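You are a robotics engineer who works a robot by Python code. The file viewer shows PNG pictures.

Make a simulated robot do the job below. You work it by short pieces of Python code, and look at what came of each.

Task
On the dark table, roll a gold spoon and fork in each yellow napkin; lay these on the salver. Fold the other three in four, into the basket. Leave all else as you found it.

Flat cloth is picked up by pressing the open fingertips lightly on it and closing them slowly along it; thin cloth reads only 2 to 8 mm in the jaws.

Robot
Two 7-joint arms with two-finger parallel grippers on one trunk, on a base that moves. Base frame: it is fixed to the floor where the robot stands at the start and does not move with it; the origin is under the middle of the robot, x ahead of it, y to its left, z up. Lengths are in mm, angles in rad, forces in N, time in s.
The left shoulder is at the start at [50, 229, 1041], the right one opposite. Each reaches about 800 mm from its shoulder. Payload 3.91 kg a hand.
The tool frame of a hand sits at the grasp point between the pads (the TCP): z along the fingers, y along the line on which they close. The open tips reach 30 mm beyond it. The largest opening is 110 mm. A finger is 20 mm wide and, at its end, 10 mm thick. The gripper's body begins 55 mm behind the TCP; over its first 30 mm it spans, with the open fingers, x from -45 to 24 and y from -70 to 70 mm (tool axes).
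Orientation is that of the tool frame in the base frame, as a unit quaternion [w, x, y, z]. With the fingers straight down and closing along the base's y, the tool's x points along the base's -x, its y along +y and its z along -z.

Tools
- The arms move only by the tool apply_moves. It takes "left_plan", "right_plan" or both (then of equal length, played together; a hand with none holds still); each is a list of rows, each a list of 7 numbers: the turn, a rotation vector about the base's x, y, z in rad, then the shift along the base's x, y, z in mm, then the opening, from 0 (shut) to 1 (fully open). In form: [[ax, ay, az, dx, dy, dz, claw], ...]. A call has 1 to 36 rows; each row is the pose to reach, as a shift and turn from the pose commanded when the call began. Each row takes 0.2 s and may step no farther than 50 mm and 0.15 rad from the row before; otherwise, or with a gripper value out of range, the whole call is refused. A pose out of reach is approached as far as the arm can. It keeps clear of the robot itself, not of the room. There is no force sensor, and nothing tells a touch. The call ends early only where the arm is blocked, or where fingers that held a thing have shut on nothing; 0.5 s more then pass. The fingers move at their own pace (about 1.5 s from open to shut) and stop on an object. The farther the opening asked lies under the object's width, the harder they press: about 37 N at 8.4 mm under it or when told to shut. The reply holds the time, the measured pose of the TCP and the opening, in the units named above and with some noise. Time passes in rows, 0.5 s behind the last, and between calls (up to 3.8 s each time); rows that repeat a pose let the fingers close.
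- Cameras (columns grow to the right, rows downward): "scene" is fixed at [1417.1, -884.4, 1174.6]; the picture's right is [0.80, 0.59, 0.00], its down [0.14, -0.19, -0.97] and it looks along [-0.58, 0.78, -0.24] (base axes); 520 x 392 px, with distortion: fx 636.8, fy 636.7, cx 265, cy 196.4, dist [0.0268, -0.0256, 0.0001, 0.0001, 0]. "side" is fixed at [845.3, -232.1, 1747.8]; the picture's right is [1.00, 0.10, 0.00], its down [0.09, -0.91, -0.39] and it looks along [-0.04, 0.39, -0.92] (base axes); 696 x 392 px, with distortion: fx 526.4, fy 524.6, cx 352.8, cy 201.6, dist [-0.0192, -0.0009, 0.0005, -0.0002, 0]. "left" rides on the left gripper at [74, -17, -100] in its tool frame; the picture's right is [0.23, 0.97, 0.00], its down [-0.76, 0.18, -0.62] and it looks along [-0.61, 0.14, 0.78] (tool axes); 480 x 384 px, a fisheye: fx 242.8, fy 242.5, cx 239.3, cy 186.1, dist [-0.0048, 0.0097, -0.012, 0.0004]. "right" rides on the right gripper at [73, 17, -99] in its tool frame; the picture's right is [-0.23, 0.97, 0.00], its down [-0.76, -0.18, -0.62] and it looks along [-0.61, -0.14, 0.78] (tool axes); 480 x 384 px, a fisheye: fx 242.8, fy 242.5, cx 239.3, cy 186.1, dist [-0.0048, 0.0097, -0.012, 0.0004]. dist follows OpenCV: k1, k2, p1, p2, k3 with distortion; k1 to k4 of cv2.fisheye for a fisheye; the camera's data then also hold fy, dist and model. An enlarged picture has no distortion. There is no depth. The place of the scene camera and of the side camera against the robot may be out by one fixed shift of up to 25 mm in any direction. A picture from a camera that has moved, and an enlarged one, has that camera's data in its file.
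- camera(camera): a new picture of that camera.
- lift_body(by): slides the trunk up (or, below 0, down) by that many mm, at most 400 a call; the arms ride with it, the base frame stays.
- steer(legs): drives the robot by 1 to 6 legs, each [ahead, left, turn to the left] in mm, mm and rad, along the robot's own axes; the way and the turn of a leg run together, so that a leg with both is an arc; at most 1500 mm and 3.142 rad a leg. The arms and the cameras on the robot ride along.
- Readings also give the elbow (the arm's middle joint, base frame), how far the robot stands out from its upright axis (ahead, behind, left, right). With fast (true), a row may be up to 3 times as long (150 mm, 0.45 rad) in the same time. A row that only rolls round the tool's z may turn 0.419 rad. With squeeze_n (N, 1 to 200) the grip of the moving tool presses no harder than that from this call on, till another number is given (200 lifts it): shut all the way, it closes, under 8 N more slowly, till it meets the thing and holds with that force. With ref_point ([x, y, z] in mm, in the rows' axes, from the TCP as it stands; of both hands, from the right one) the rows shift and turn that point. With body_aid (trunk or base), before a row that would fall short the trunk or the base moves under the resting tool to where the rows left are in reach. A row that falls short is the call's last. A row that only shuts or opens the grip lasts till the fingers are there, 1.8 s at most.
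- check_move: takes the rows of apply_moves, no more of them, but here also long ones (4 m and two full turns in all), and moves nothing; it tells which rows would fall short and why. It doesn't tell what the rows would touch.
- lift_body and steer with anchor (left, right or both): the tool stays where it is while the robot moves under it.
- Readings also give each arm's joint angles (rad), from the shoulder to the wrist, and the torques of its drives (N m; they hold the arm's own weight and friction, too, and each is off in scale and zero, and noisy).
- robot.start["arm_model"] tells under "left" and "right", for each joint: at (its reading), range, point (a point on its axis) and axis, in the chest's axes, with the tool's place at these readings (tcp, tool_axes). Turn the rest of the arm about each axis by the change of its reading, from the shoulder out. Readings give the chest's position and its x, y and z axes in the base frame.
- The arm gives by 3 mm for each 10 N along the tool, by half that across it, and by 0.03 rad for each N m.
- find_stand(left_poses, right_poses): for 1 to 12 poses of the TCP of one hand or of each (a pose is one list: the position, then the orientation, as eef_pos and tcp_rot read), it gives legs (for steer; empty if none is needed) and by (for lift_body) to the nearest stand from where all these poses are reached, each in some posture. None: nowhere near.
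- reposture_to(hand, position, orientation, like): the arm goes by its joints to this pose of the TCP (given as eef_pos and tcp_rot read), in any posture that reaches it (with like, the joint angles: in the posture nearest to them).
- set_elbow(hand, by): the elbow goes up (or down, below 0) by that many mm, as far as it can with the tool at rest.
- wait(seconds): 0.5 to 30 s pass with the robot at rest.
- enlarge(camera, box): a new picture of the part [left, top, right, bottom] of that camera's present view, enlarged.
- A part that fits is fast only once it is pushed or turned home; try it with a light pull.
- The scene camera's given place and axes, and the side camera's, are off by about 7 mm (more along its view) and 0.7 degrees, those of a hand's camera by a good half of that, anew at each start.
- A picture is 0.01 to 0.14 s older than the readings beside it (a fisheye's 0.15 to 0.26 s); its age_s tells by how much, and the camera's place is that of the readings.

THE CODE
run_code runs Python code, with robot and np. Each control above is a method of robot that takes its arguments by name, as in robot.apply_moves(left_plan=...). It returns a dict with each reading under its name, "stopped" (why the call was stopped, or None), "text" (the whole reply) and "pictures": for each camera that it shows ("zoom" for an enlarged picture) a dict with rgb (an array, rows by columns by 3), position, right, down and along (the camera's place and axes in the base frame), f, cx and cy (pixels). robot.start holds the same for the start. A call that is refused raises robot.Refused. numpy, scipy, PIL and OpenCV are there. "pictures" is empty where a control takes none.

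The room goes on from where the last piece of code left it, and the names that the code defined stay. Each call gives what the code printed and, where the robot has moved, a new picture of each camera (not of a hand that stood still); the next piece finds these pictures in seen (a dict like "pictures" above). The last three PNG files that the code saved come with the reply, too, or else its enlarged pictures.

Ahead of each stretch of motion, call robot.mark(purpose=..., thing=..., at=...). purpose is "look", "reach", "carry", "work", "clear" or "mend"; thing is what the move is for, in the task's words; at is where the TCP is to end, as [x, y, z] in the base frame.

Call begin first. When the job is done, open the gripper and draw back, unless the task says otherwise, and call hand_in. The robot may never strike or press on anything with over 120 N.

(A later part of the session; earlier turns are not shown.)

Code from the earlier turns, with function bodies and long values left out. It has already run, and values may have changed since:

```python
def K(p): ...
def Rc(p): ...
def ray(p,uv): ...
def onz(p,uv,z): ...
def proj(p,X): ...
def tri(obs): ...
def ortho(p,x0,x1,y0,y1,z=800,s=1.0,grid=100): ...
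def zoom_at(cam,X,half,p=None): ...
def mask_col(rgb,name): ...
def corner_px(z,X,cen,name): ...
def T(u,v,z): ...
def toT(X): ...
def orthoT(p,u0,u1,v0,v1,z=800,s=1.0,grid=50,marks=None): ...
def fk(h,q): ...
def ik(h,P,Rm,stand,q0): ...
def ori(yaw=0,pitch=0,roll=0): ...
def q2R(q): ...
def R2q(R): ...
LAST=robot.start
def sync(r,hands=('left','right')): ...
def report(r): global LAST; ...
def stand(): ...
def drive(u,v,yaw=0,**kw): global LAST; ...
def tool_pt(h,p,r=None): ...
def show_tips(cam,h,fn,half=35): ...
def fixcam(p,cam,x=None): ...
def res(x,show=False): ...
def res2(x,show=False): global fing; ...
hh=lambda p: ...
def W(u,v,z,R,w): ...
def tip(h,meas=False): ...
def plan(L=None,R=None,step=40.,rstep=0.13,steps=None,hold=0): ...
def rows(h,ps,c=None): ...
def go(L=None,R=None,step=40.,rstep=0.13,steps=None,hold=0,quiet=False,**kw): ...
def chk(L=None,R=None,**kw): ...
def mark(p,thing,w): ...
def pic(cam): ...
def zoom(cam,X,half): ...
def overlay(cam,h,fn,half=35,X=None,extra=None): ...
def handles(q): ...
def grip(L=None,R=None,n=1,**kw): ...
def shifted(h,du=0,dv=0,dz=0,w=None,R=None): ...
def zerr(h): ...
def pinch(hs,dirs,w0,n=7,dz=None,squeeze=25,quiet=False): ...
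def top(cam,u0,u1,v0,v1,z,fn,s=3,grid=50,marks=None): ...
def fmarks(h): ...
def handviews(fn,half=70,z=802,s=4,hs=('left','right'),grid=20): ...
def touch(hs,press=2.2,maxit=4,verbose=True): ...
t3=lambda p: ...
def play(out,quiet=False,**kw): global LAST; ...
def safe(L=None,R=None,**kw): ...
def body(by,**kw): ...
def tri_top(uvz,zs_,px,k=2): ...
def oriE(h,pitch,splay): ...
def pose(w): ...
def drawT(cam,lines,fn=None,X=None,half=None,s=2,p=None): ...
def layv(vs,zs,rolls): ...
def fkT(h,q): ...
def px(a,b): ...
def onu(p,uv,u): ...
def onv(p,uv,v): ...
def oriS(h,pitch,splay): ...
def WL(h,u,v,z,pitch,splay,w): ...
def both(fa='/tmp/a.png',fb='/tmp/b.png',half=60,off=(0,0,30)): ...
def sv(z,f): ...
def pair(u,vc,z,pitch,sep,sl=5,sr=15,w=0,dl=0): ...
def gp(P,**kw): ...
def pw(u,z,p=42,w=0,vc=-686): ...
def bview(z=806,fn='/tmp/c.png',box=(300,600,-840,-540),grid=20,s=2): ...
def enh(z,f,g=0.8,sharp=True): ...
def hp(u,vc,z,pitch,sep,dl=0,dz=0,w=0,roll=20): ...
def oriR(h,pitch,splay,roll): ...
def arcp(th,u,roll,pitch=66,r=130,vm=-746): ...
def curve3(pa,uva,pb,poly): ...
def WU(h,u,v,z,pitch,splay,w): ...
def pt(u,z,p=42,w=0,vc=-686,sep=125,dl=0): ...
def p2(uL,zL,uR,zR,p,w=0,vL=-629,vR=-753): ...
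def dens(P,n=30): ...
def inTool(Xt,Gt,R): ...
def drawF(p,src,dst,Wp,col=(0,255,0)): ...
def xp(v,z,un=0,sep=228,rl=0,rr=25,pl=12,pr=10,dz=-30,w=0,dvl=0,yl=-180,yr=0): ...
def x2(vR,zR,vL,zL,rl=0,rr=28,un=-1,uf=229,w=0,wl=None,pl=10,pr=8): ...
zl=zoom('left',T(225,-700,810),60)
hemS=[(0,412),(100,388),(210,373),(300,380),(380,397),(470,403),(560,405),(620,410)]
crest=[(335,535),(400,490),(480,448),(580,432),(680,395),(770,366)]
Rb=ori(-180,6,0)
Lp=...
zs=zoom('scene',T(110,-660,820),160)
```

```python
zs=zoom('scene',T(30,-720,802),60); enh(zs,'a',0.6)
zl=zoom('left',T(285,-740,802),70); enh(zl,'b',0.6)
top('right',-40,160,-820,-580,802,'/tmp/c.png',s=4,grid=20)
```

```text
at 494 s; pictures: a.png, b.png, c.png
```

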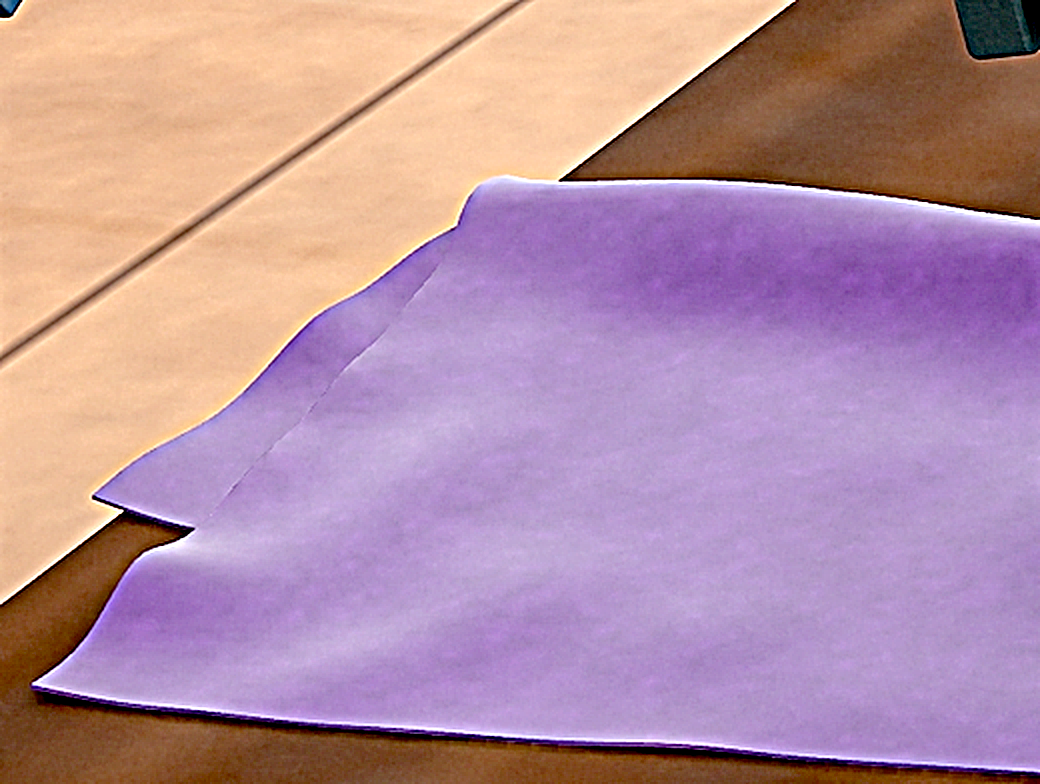

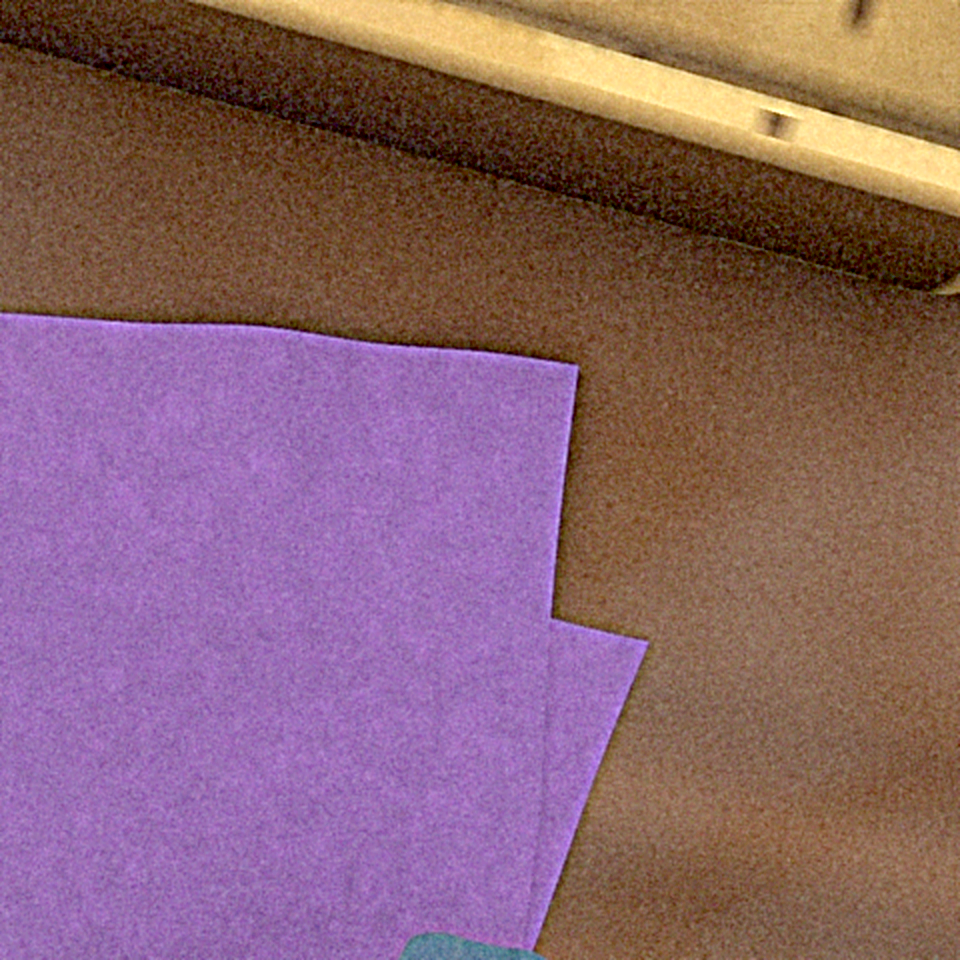

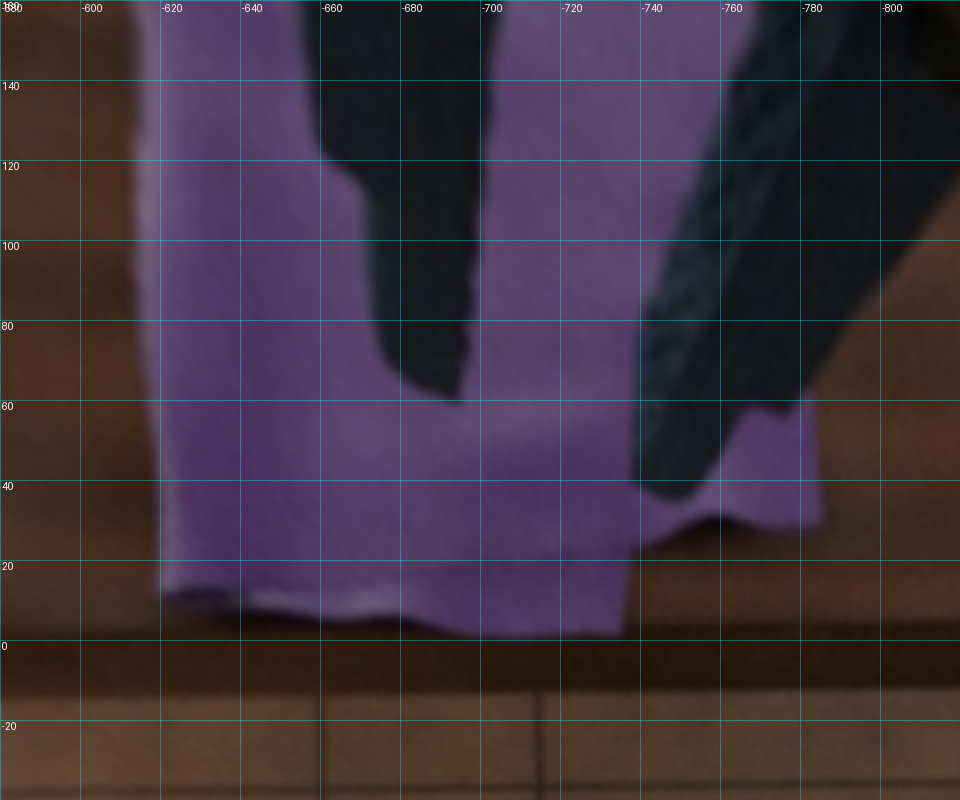

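```python
A2=toT(onz(zl,px(578,366),802)); D=toT(onz(zl,px(648,642),801.5)); A=np.array([29,-786,802.]); B=np.array([1,-735,802.])
print(A2.round(1),D.round(1),toT(onz(zl,px(535,940),802)).round(1),np.linalg.norm(A2-A),np.linalg.norm(D-B))
t=(A2-A)/np.linalg.norm(A2-A); m=np.array([-t[1],t[0],0]); ya=np.degrees(np.arctan2(t[1],t[0])); print(ya)
PR=A+23*t+26*m; PL=A2-21*t+26*m
RRq=ori(ya,8,0); RLq=ori(-180+ya,12,0)
Lp=[W(PL[0]-12,PL[1]-6,845,ori(-176,12,0),30),W(PL[0],PL[1],821,RLq,34)]
Rp=[W(PR[0]-20,PR[1],852,ori(4,10,12),32),W(PR[0],PR[1],821,RRq,34)]
print(PR,PL)
mark('mend','purple napkin',Rp[-1])
safe(L=Lp,R=Rp,step=22)
handviews('/tmp/a.png',half=60,s=4)
```

```text
[ 313.3 -746.8  802. ] [ 281.6 -766.2  801.5] [ 233.1 -760.3  802. ] 286.94023035914853 282.36839322851824
7.851153368844662
[  48.23 -757.1   802.  ] [ 288.9  -723.92  802.  ]
t=495.1 stopped=None
 left: T=[ 283.8 -725.   849.3] err=[ 1.2 -1.1 -1. ] rerr=0.005 w=34.6 q=[ 1.3   0.22 -1.41  1.18  1.12 -1.44 -2.05]
 right: T=[  44.9 -758.   850.6] err=[ 0.8 -0.9 -0.1] rerr=0.005 w=35.0 q=[ 1.45  0.23 -1.75  1.98  1.24 -1.46  1.65]
at 495 s; pictures: scene, right, left, side, a.png
```

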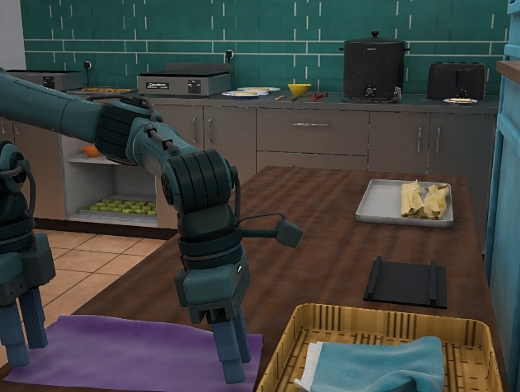

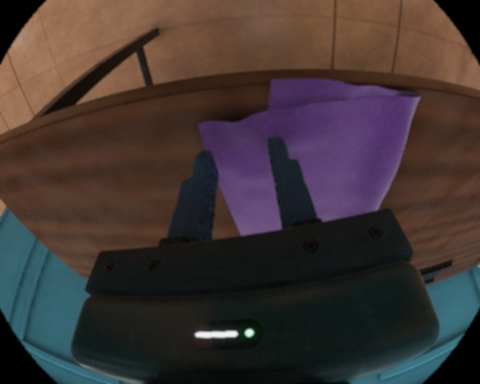

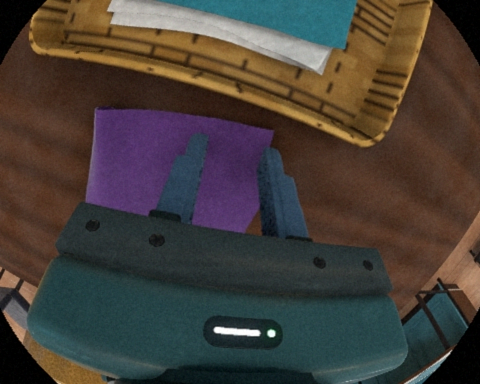

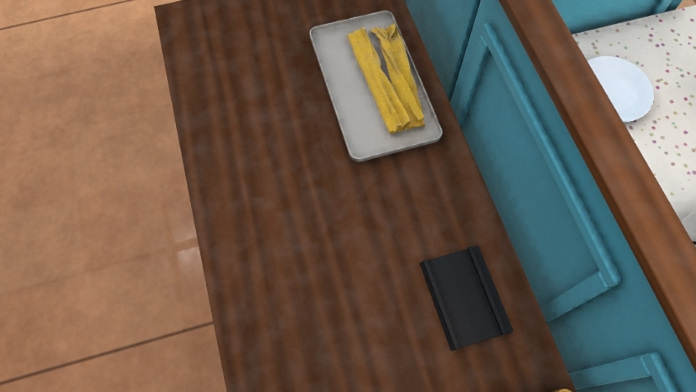

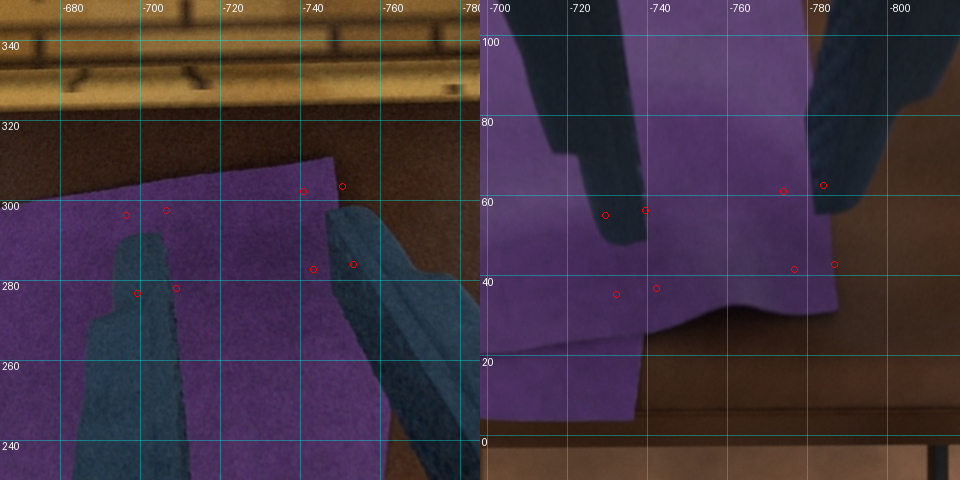

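```python
RRq=ori(ya,6,0); RLq=ori(-180+ya,7,0)
PL2=PL+np.array([1.5,3,0]); PR2=PR+np.array([1,1,0])
go(L=[W(PL2[0],PL2[1],802.5,RLq,35)],R=[W(PR2[0],PR2[1],802.5,RRq,35)],step=8,hold=1,quiet=True)
touch(['left','right'])
pinch(['left','right'],{'left':m[:2],'right':m[:2]},35)
zl,zr=both(half=70)
print(tip('left'),tip('right'))
```

```text
zerr {'left': 2.5, 'right': 0.9} {'left': 805.0, 'right': 803.4}
zerr {'left': 2.5, 'right': 2.1} {'left': 805.0, 'right': 803.3}
t=499.2 stopped=None
 left: T=[ 285.4 -707.2  834.7] err=[ 0.8 -1.6  2.4] rerr=0.006 w=1.8 q=[ 1.28  0.22 -1.4   1.09  1.17 -1.45 -2.15]
 right: T=[  44.5 -741.5  833. ] err=[ 0.5 -0.8  2. ] rerr=0.006 w=1.9 q=[ 1.4   0.18 -1.76  1.9   1.24 -1.44  1.63]
[ 288.28 -705.56  802.5 ] [  47.12 -740.75  801.16]
at 499 s; pictures: scene, right, left, side, a.png, b.png
```

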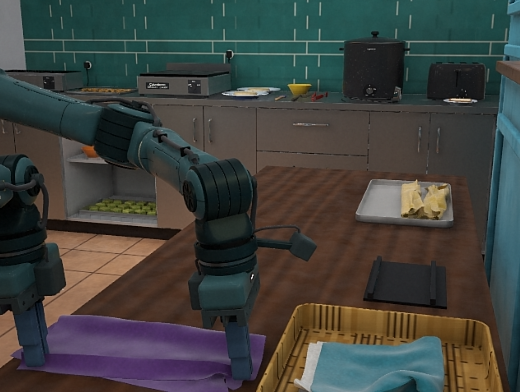

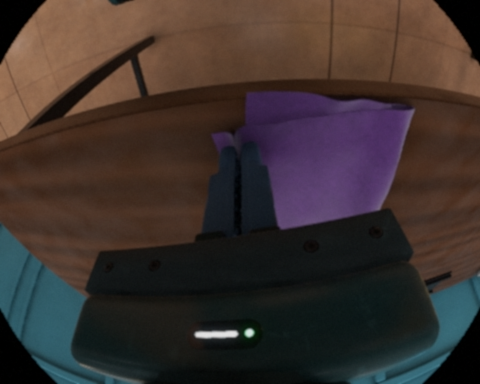

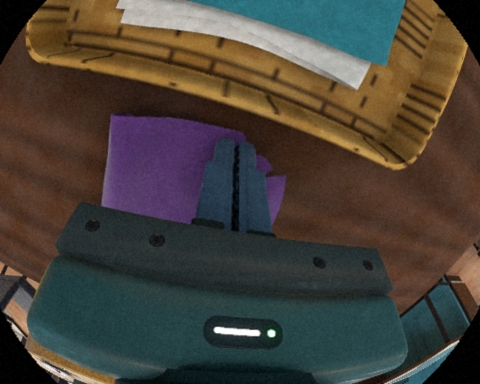

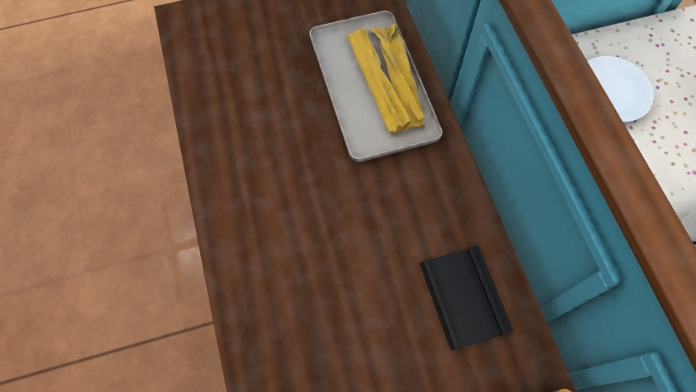

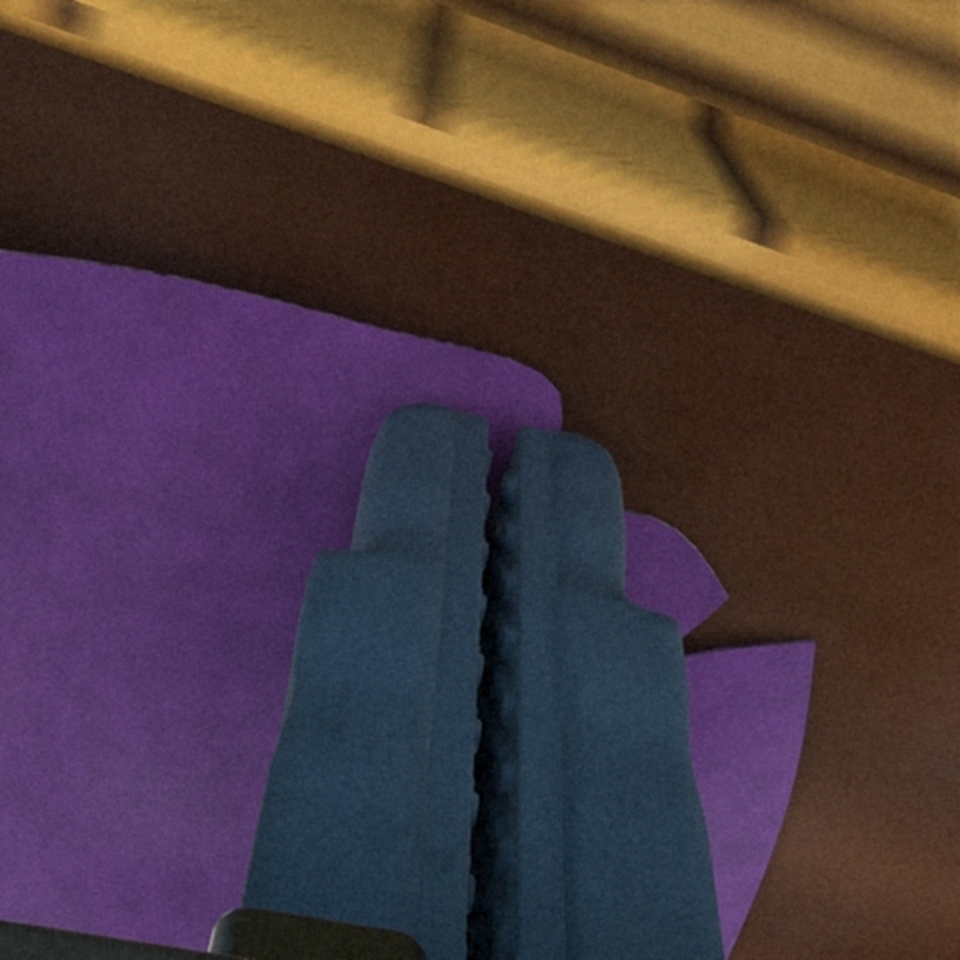

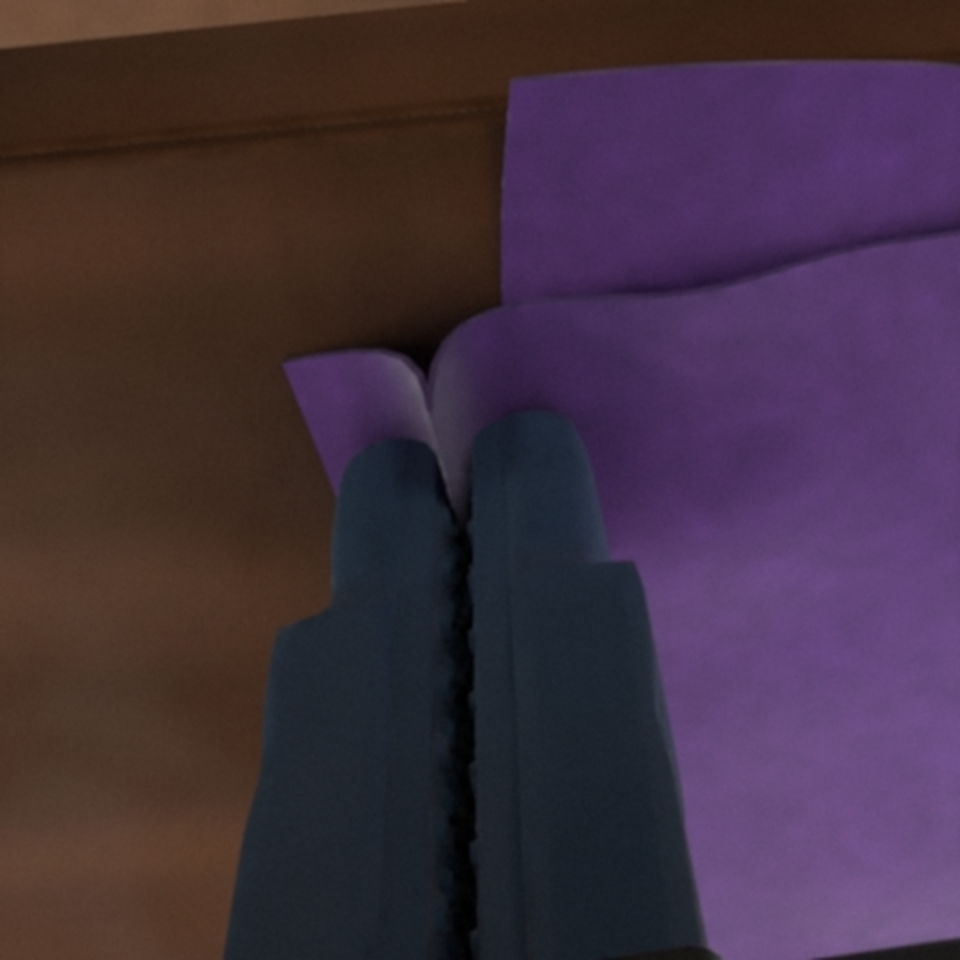

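```python
zs0=zoom('scene',T(275,-720,812),45); enh(zs0,'c',0.6)
Lp=[shifted('left',du=-4,dv=8,dz=22)]; Rp=[shifted('right',du=-3,dv=12,dz=24)]
mark('mend','purple napkin',Rp[-1])
go(L=Lp,R=Rp,step=10)
zs=zoom('scene',T(265,-715,815),55); enh(zs,'a',0.6)
zl=zoom('left',tool_pt('left',[0,0,35]),90); enh(zl,'b',0.6)
```

```text
t=500.2 stopped=None
 left: T=[ 281.8 -697.6  854.1] err=[ 1.2 -0.1 -0.2] rerr=0.007 w=1.8 q=[ 1.3   0.26 -1.38  1.16  1.18 -1.5  -2.13]
 right: T=[  41.2 -729.1  855.4] err=[ 0.2 -0.3  0.4] rerr=0.004 w=1.9 q=[ 1.44  0.14 -1.71  1.9   1.28 -1.48  1.64]
at 500 s; pictures: scene, right, left, side, c.png, a.png, b.png
```

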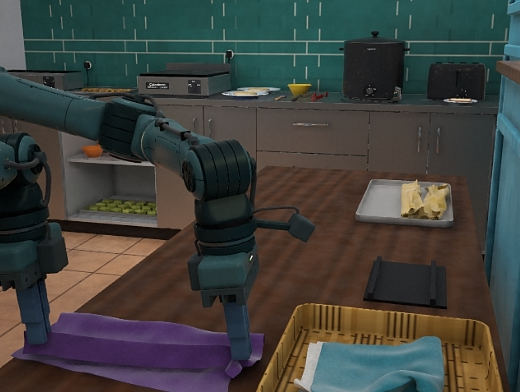

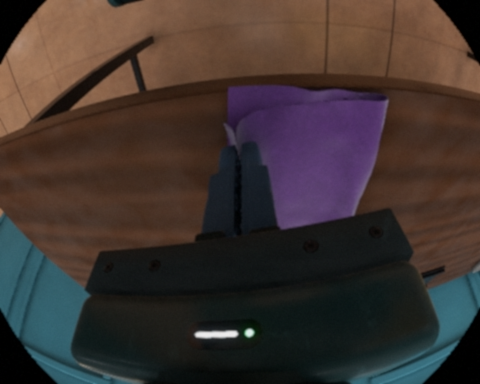

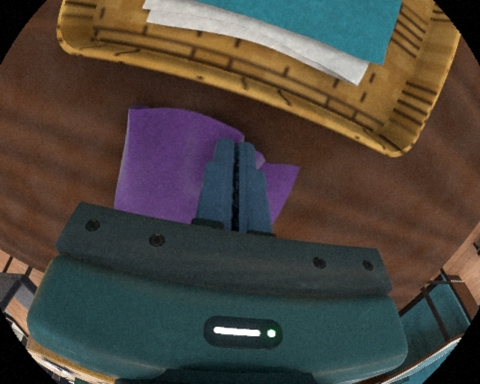

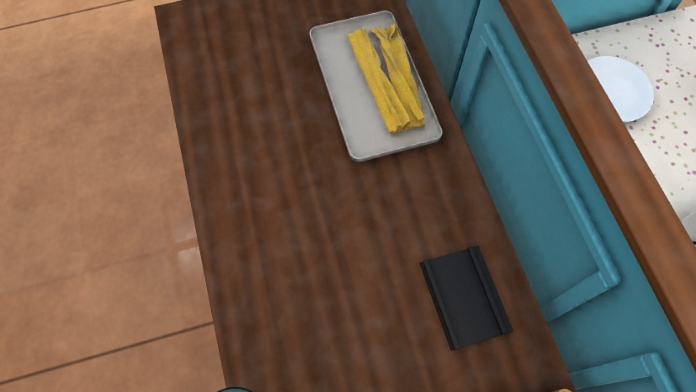

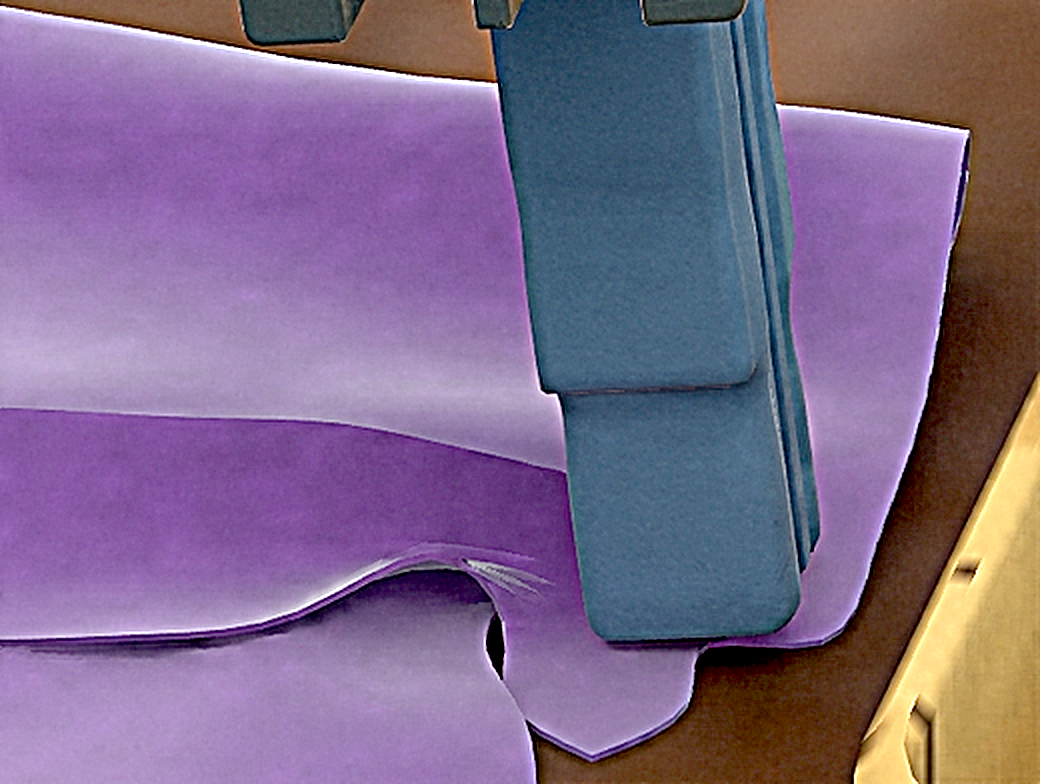

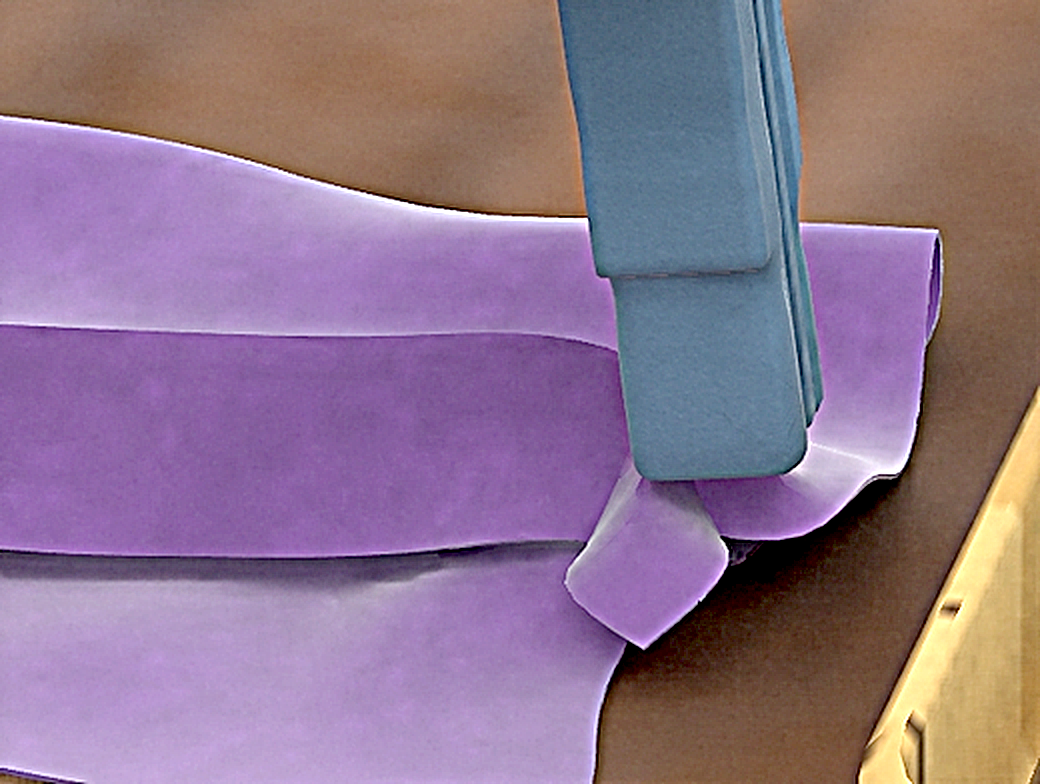

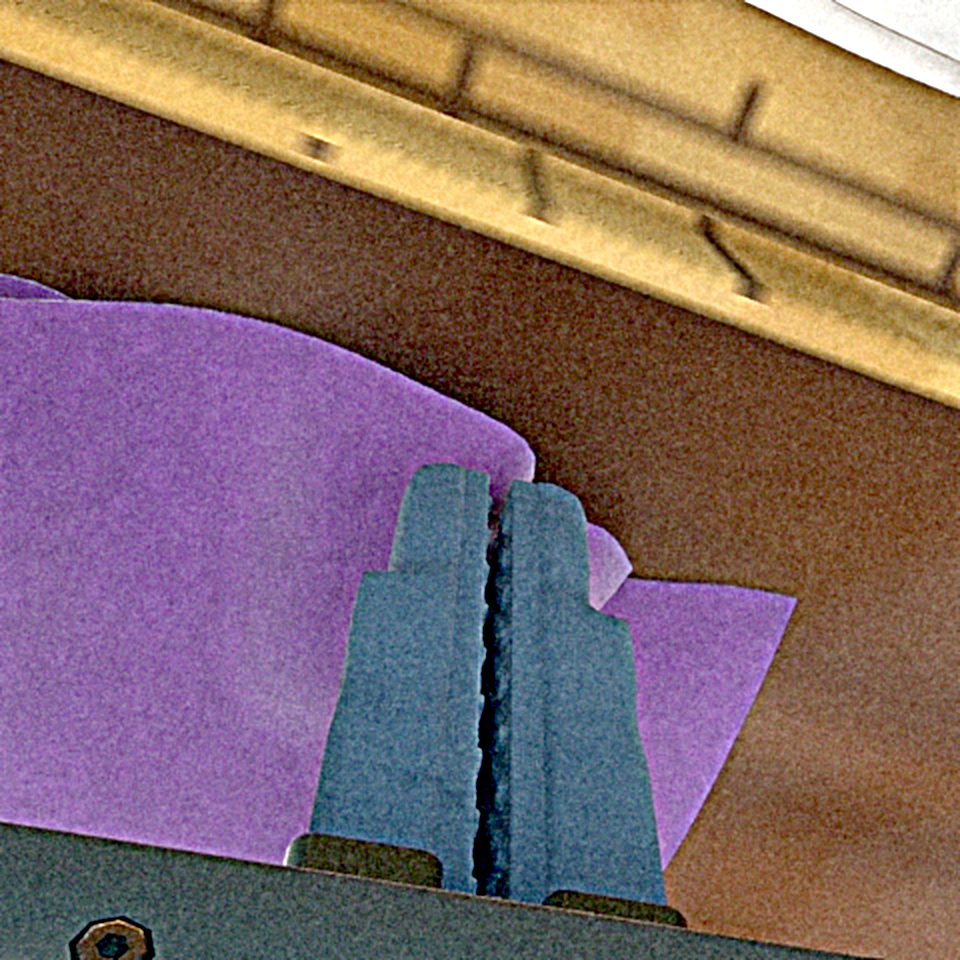

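```python
def x3(uR,vR,zR,uL,vL,zL,rr=0,rl=0,ya=-5,w=0,wl=None,pl=7,pr=6):
    return W(uL,vL,zL,ori(-180+ya,pl,rl),w if wl is None else wl),W(uR,vR,zR,ori(ya,pr,rr),w)
P=[x3(40,-690,858,279,-675,850,rr=4,ya=4),x3(36,-630,884,274,-630,876,rr=9,ya=-1),x3(35,-590,885,272,-600,880,rr=12,ya=-4),x3(35,-574,872,272,-587,870,rr=13),
   x3(33,-604,870,270,-618,868,rr=11),x3(30,-640,846,267,-654,845,rr=7),x3(27,-672,825,264,-686,824,rr=3),x3(25.5,-692,813,262.5,-706,813)]
mark('mend','purple napkin',P[-1][1])
gp(P,steps=[24,26,20,12,16,18,18,12])
zs=zoom('scene',T(130,-680,820),160); sv(zs,'a')
zr=zoom('right',T(15,-690,805),100); enh(zr,'b',0.6)
bview(802,'/tmp/c.png',box=(-40,320,-800,-540),s=2)
```

```text
t=504.1 stopped=None
 left: T=[ 259.8 -706.4  842.1] err=[ 1.  -0.4 -0.7] rerr=0.007 w=1.8 q=[ 1.28  0.29 -1.4   1.26  1.18 -1.48 -2.27]
 right: T=[  23.1 -692.5  842.3] err=[ 0.7 -0.5 -0.5] rerr=0.004 w=1.9 q=[ 1.4   0.02 -1.73  1.82  1.26 -1.48  1.92]
at 504 s; pictures: scene, right, left, side, a.png, b.png, c.png
```

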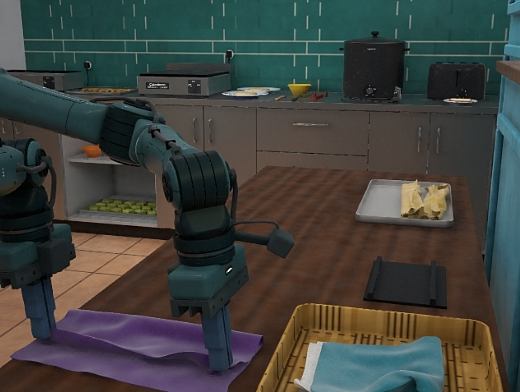

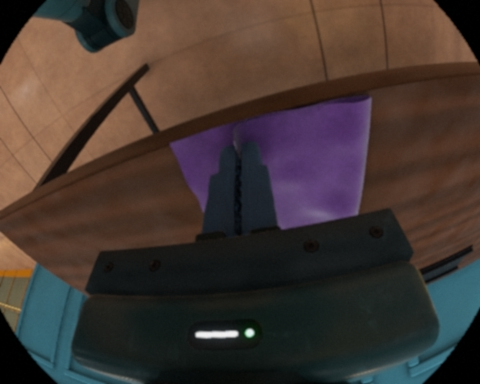

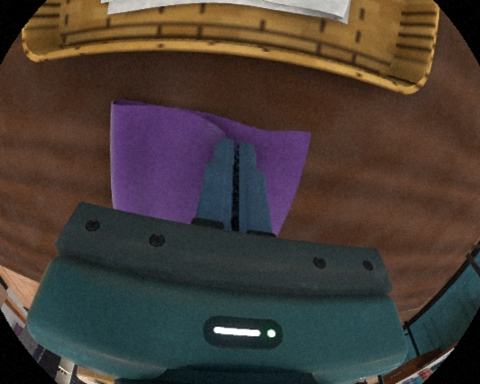

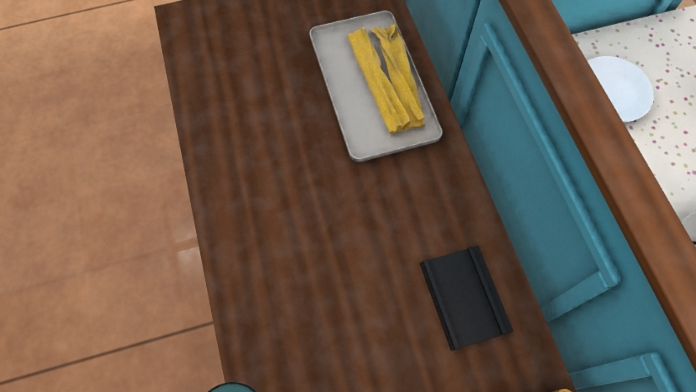

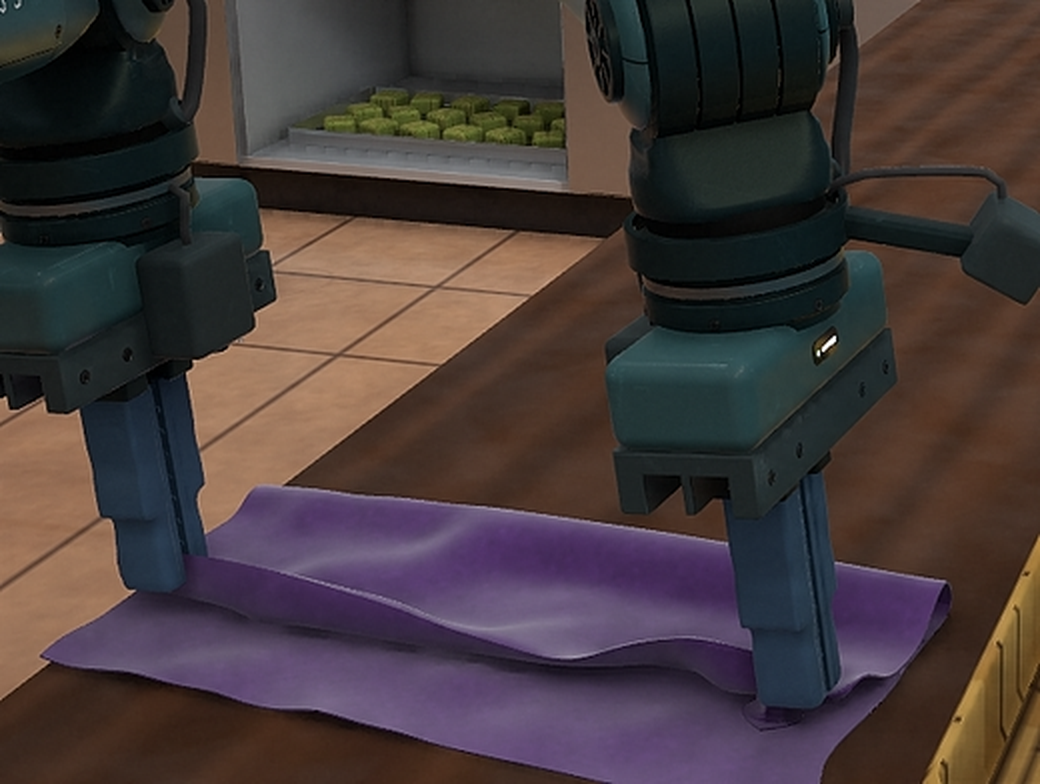

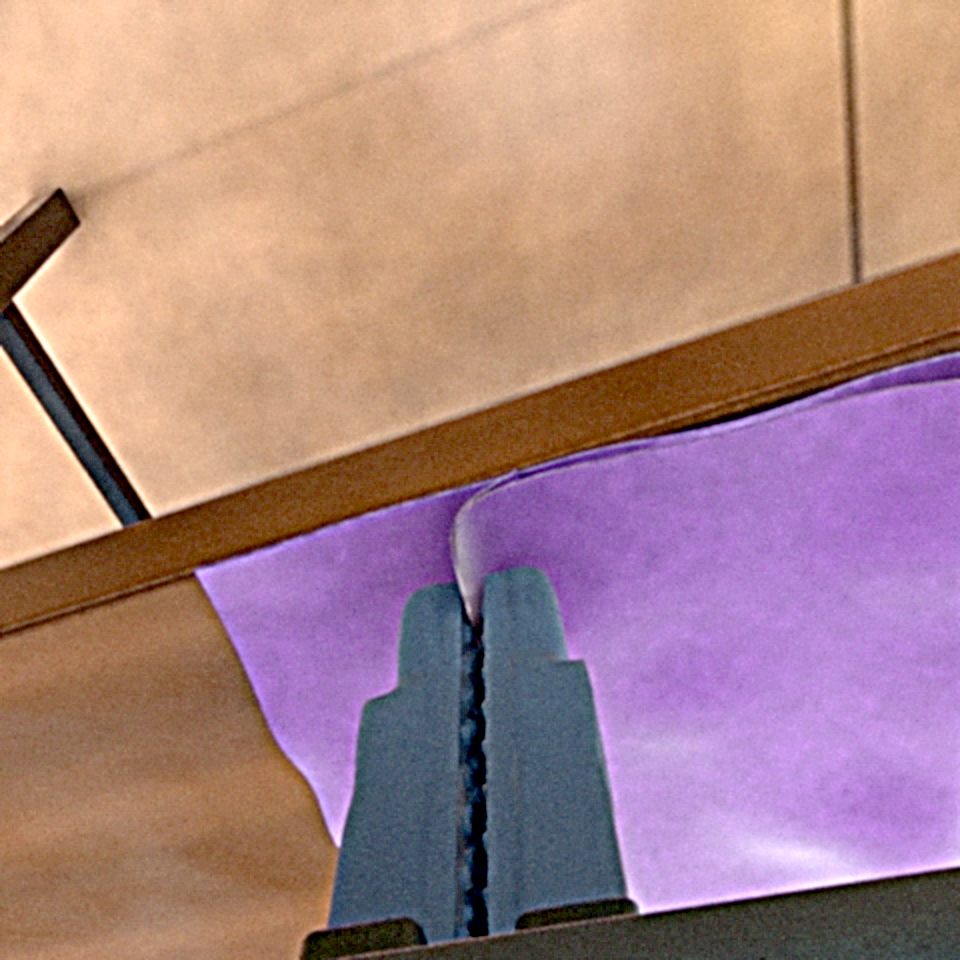

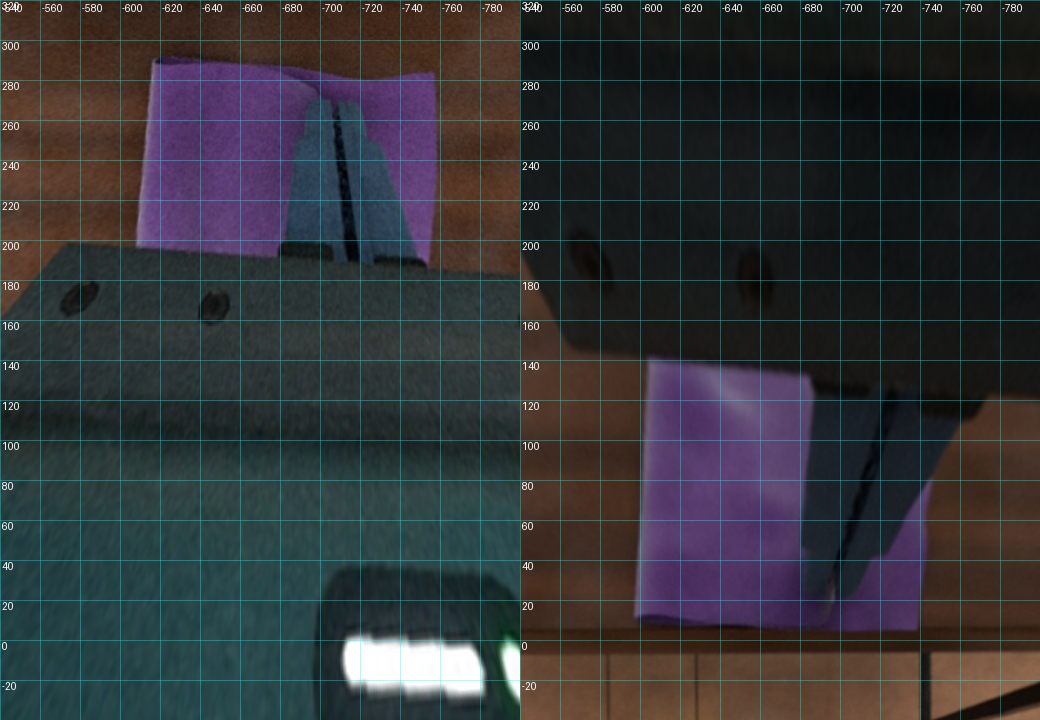

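```python
zr=zoom('right',tool_pt('right',[12,0,32]),28); enh(zr,'a',0.55)
zs=zoom('scene',T(35,-695,810),28); enh(zs,'b',0.55)
zs2=zoom('scene',T(255,-708,810),32); enh(zs2,'c',0.55)
```

```text
at 504 s; pictures: a.png, b.png, c.png
```

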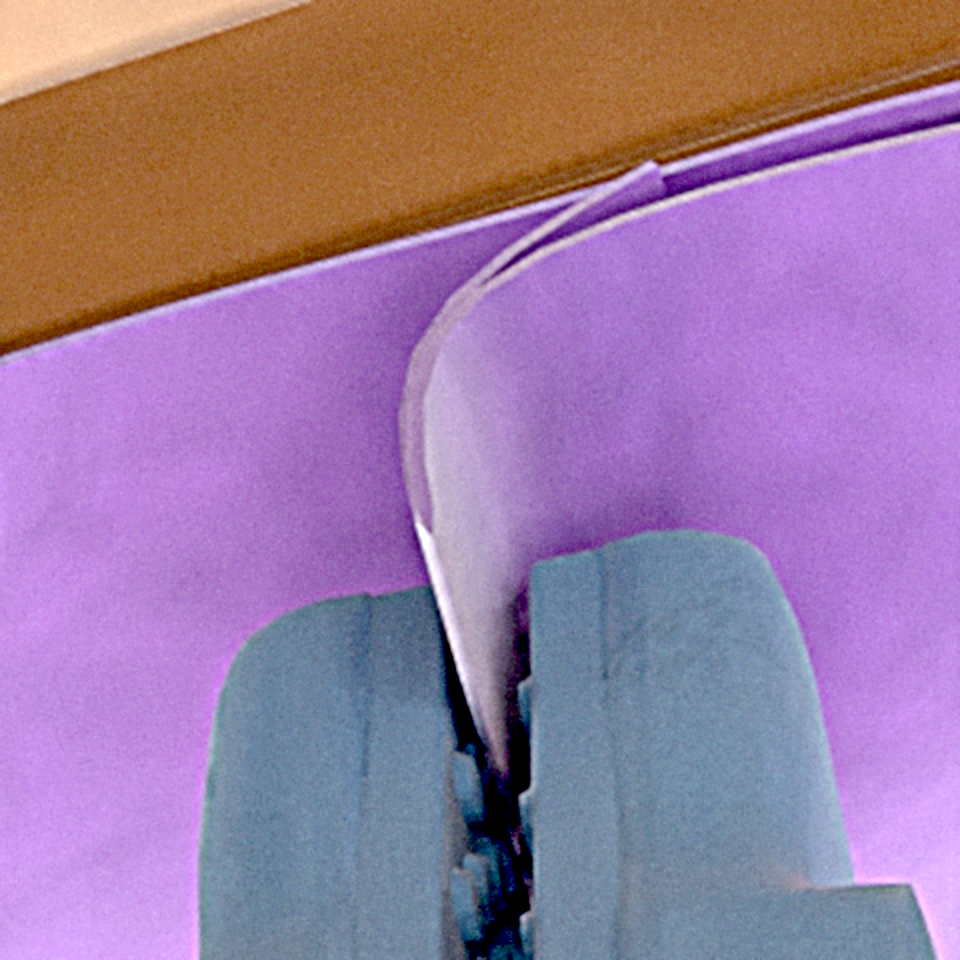

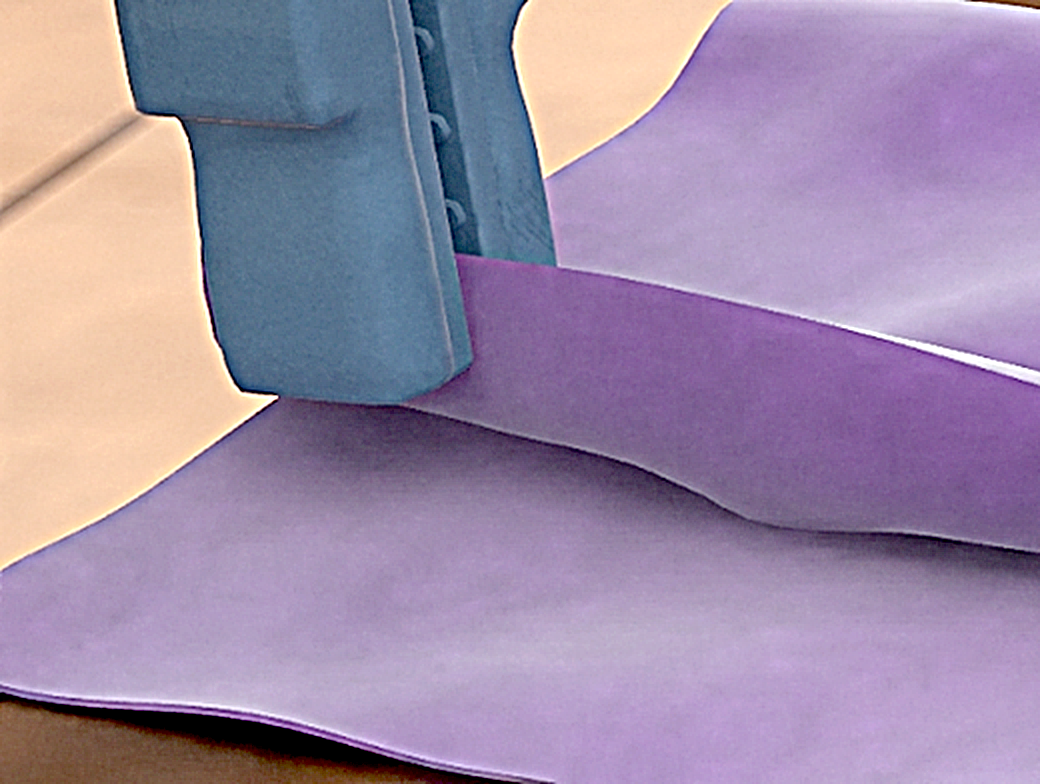

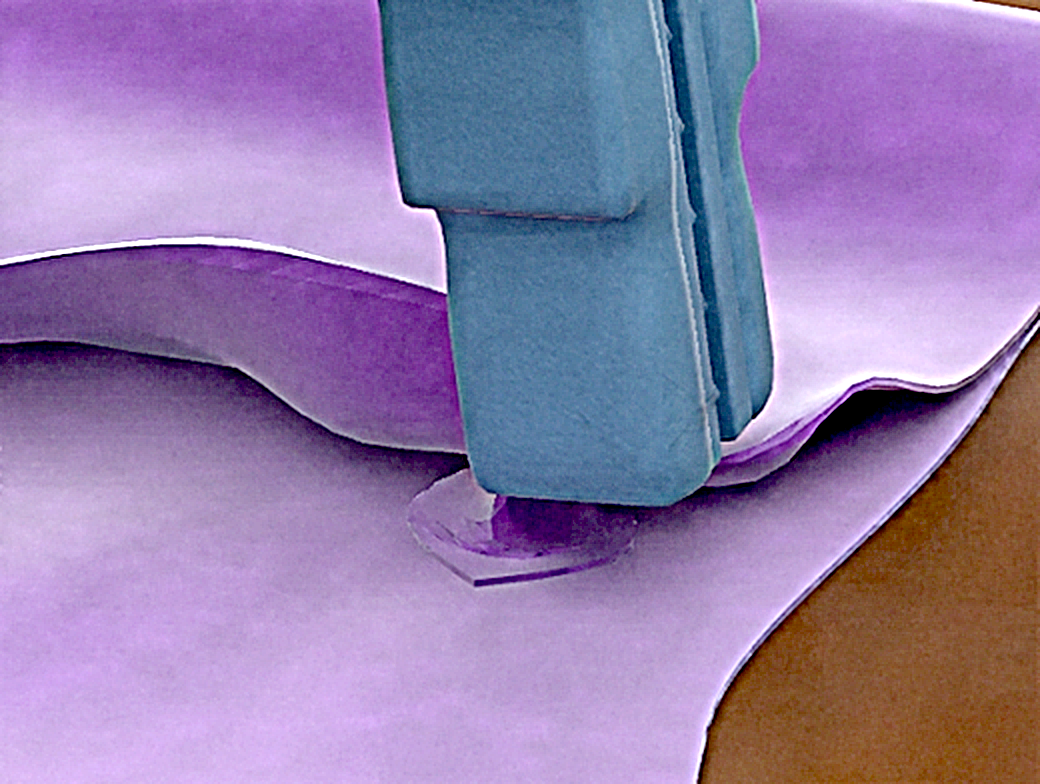

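```python
P=[x3(28,-672,830,265,-686,829,rr=-12,rl=-12),x3(29,-660,842,266,-674,840,rr=-32,rl=-30),x3(27,-682,829,264,-696,828,rr=-42,rl=-38),x3(25.5,-699,822,262.5,-712,821,rr=-42,rl=-38),
   x3(25.5,-698,814,262.5,-711,814,rr=-28,rl=-25),x3(25.5,-693,807,262.5,-707,808,rr=-8,rl=-8),x3(25.5,-692,803,262.5,-706,804)]
r=chk(L=[p[0] for p in P],R=[p[1] for p in P],step=12)
r=robot.find_stand(left_poses=[pose(p[0]) for p in P],right_poses=[pose(p[1]) for p in P]); print(r['text'])
```

```text
15 rows: right hand would fall short: row 6, 7, 8, 9 (row 6: joint 2, 6 at its end (1 is at the shoulder); short by 4.0 mm and 0.105 rad; another posture of the arm reaches the last pose; with body_aid the robot looks for a place from which the rows are in reach)
legs: [[75.0, 75.0, 0.0]]
by: 0.0
at 504 s; pictures: scene, side
```

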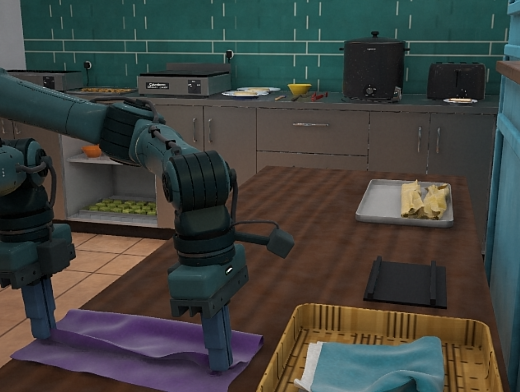

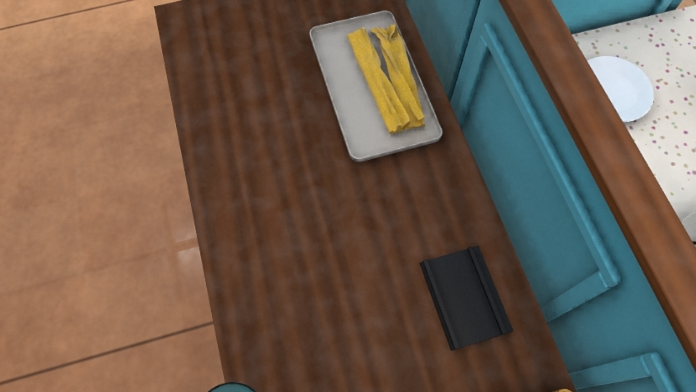

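```python
P=[x3(28,-674,829,264,-687,828,rr=-4,rl=-10,pr=10),x3(29,-658,842,265,-672,840,rr=-10,rl=-22,pr=14)]
mark('mend','purple napkin',P[-1][1])
gp(P,step=12,quiet=True)
drive(-293,-655,anchor='both'); sync(LAST)
print(tip('left'),tip('right'))
P=[x3(29,-664,840,265,-678,838,rr=-30,rl=-30,pr=14),x3(27,-683,829,264,-696,828,rr=-42,rl=-38,pr=14),x3(25.5,-699,822,262.5,-712,821,rr=-42,rl=-38,pr=14)]
P2=[x3(25.5,-698,814,262.5,-711,814,rr=-28,rl=-25,pr=11),x3(25.5,-693,807,262.5,-707,808,rr=-8,rl=-8),x3(25.5,-692,803,262.5,-706,804)]
r=chk(L=[p[0] for p in P+P2],R=[p[1] for p in P+P2],step=12)
zr=zoom('right',tool_pt('right',[10,0,40]),70); enh(zr,'b',0.55)
zs=zoom('scene',T(130,-680,820),160); sv(zs,'a')
```

```text
t=508.8 stopped=None
 left: T=[ 263.  -663.8  867. ] err=[0. 0. 0.] rerr=0.000 w=1.8 q=[ 1.23  0.26 -1.28  1.25  1.33 -1.26 -2.3 ]
 right: T=[  22.5 -655.6  870.3] err=[0. 0. 0.] rerr=0.000 w=1.9 q=[ 1.52  0.13 -1.78  2.06  1.26 -1.65  2.01]
stand (array([-294.11, -655.48]), np.float64(-0.13486847561006235))
[ 266.66 -674.97  839.38] [  29.77 -660.47  841.6 ]
12 rows: every row is in reach
at 509 s; pictures: scene, right, left, side, b.png, a.png
```

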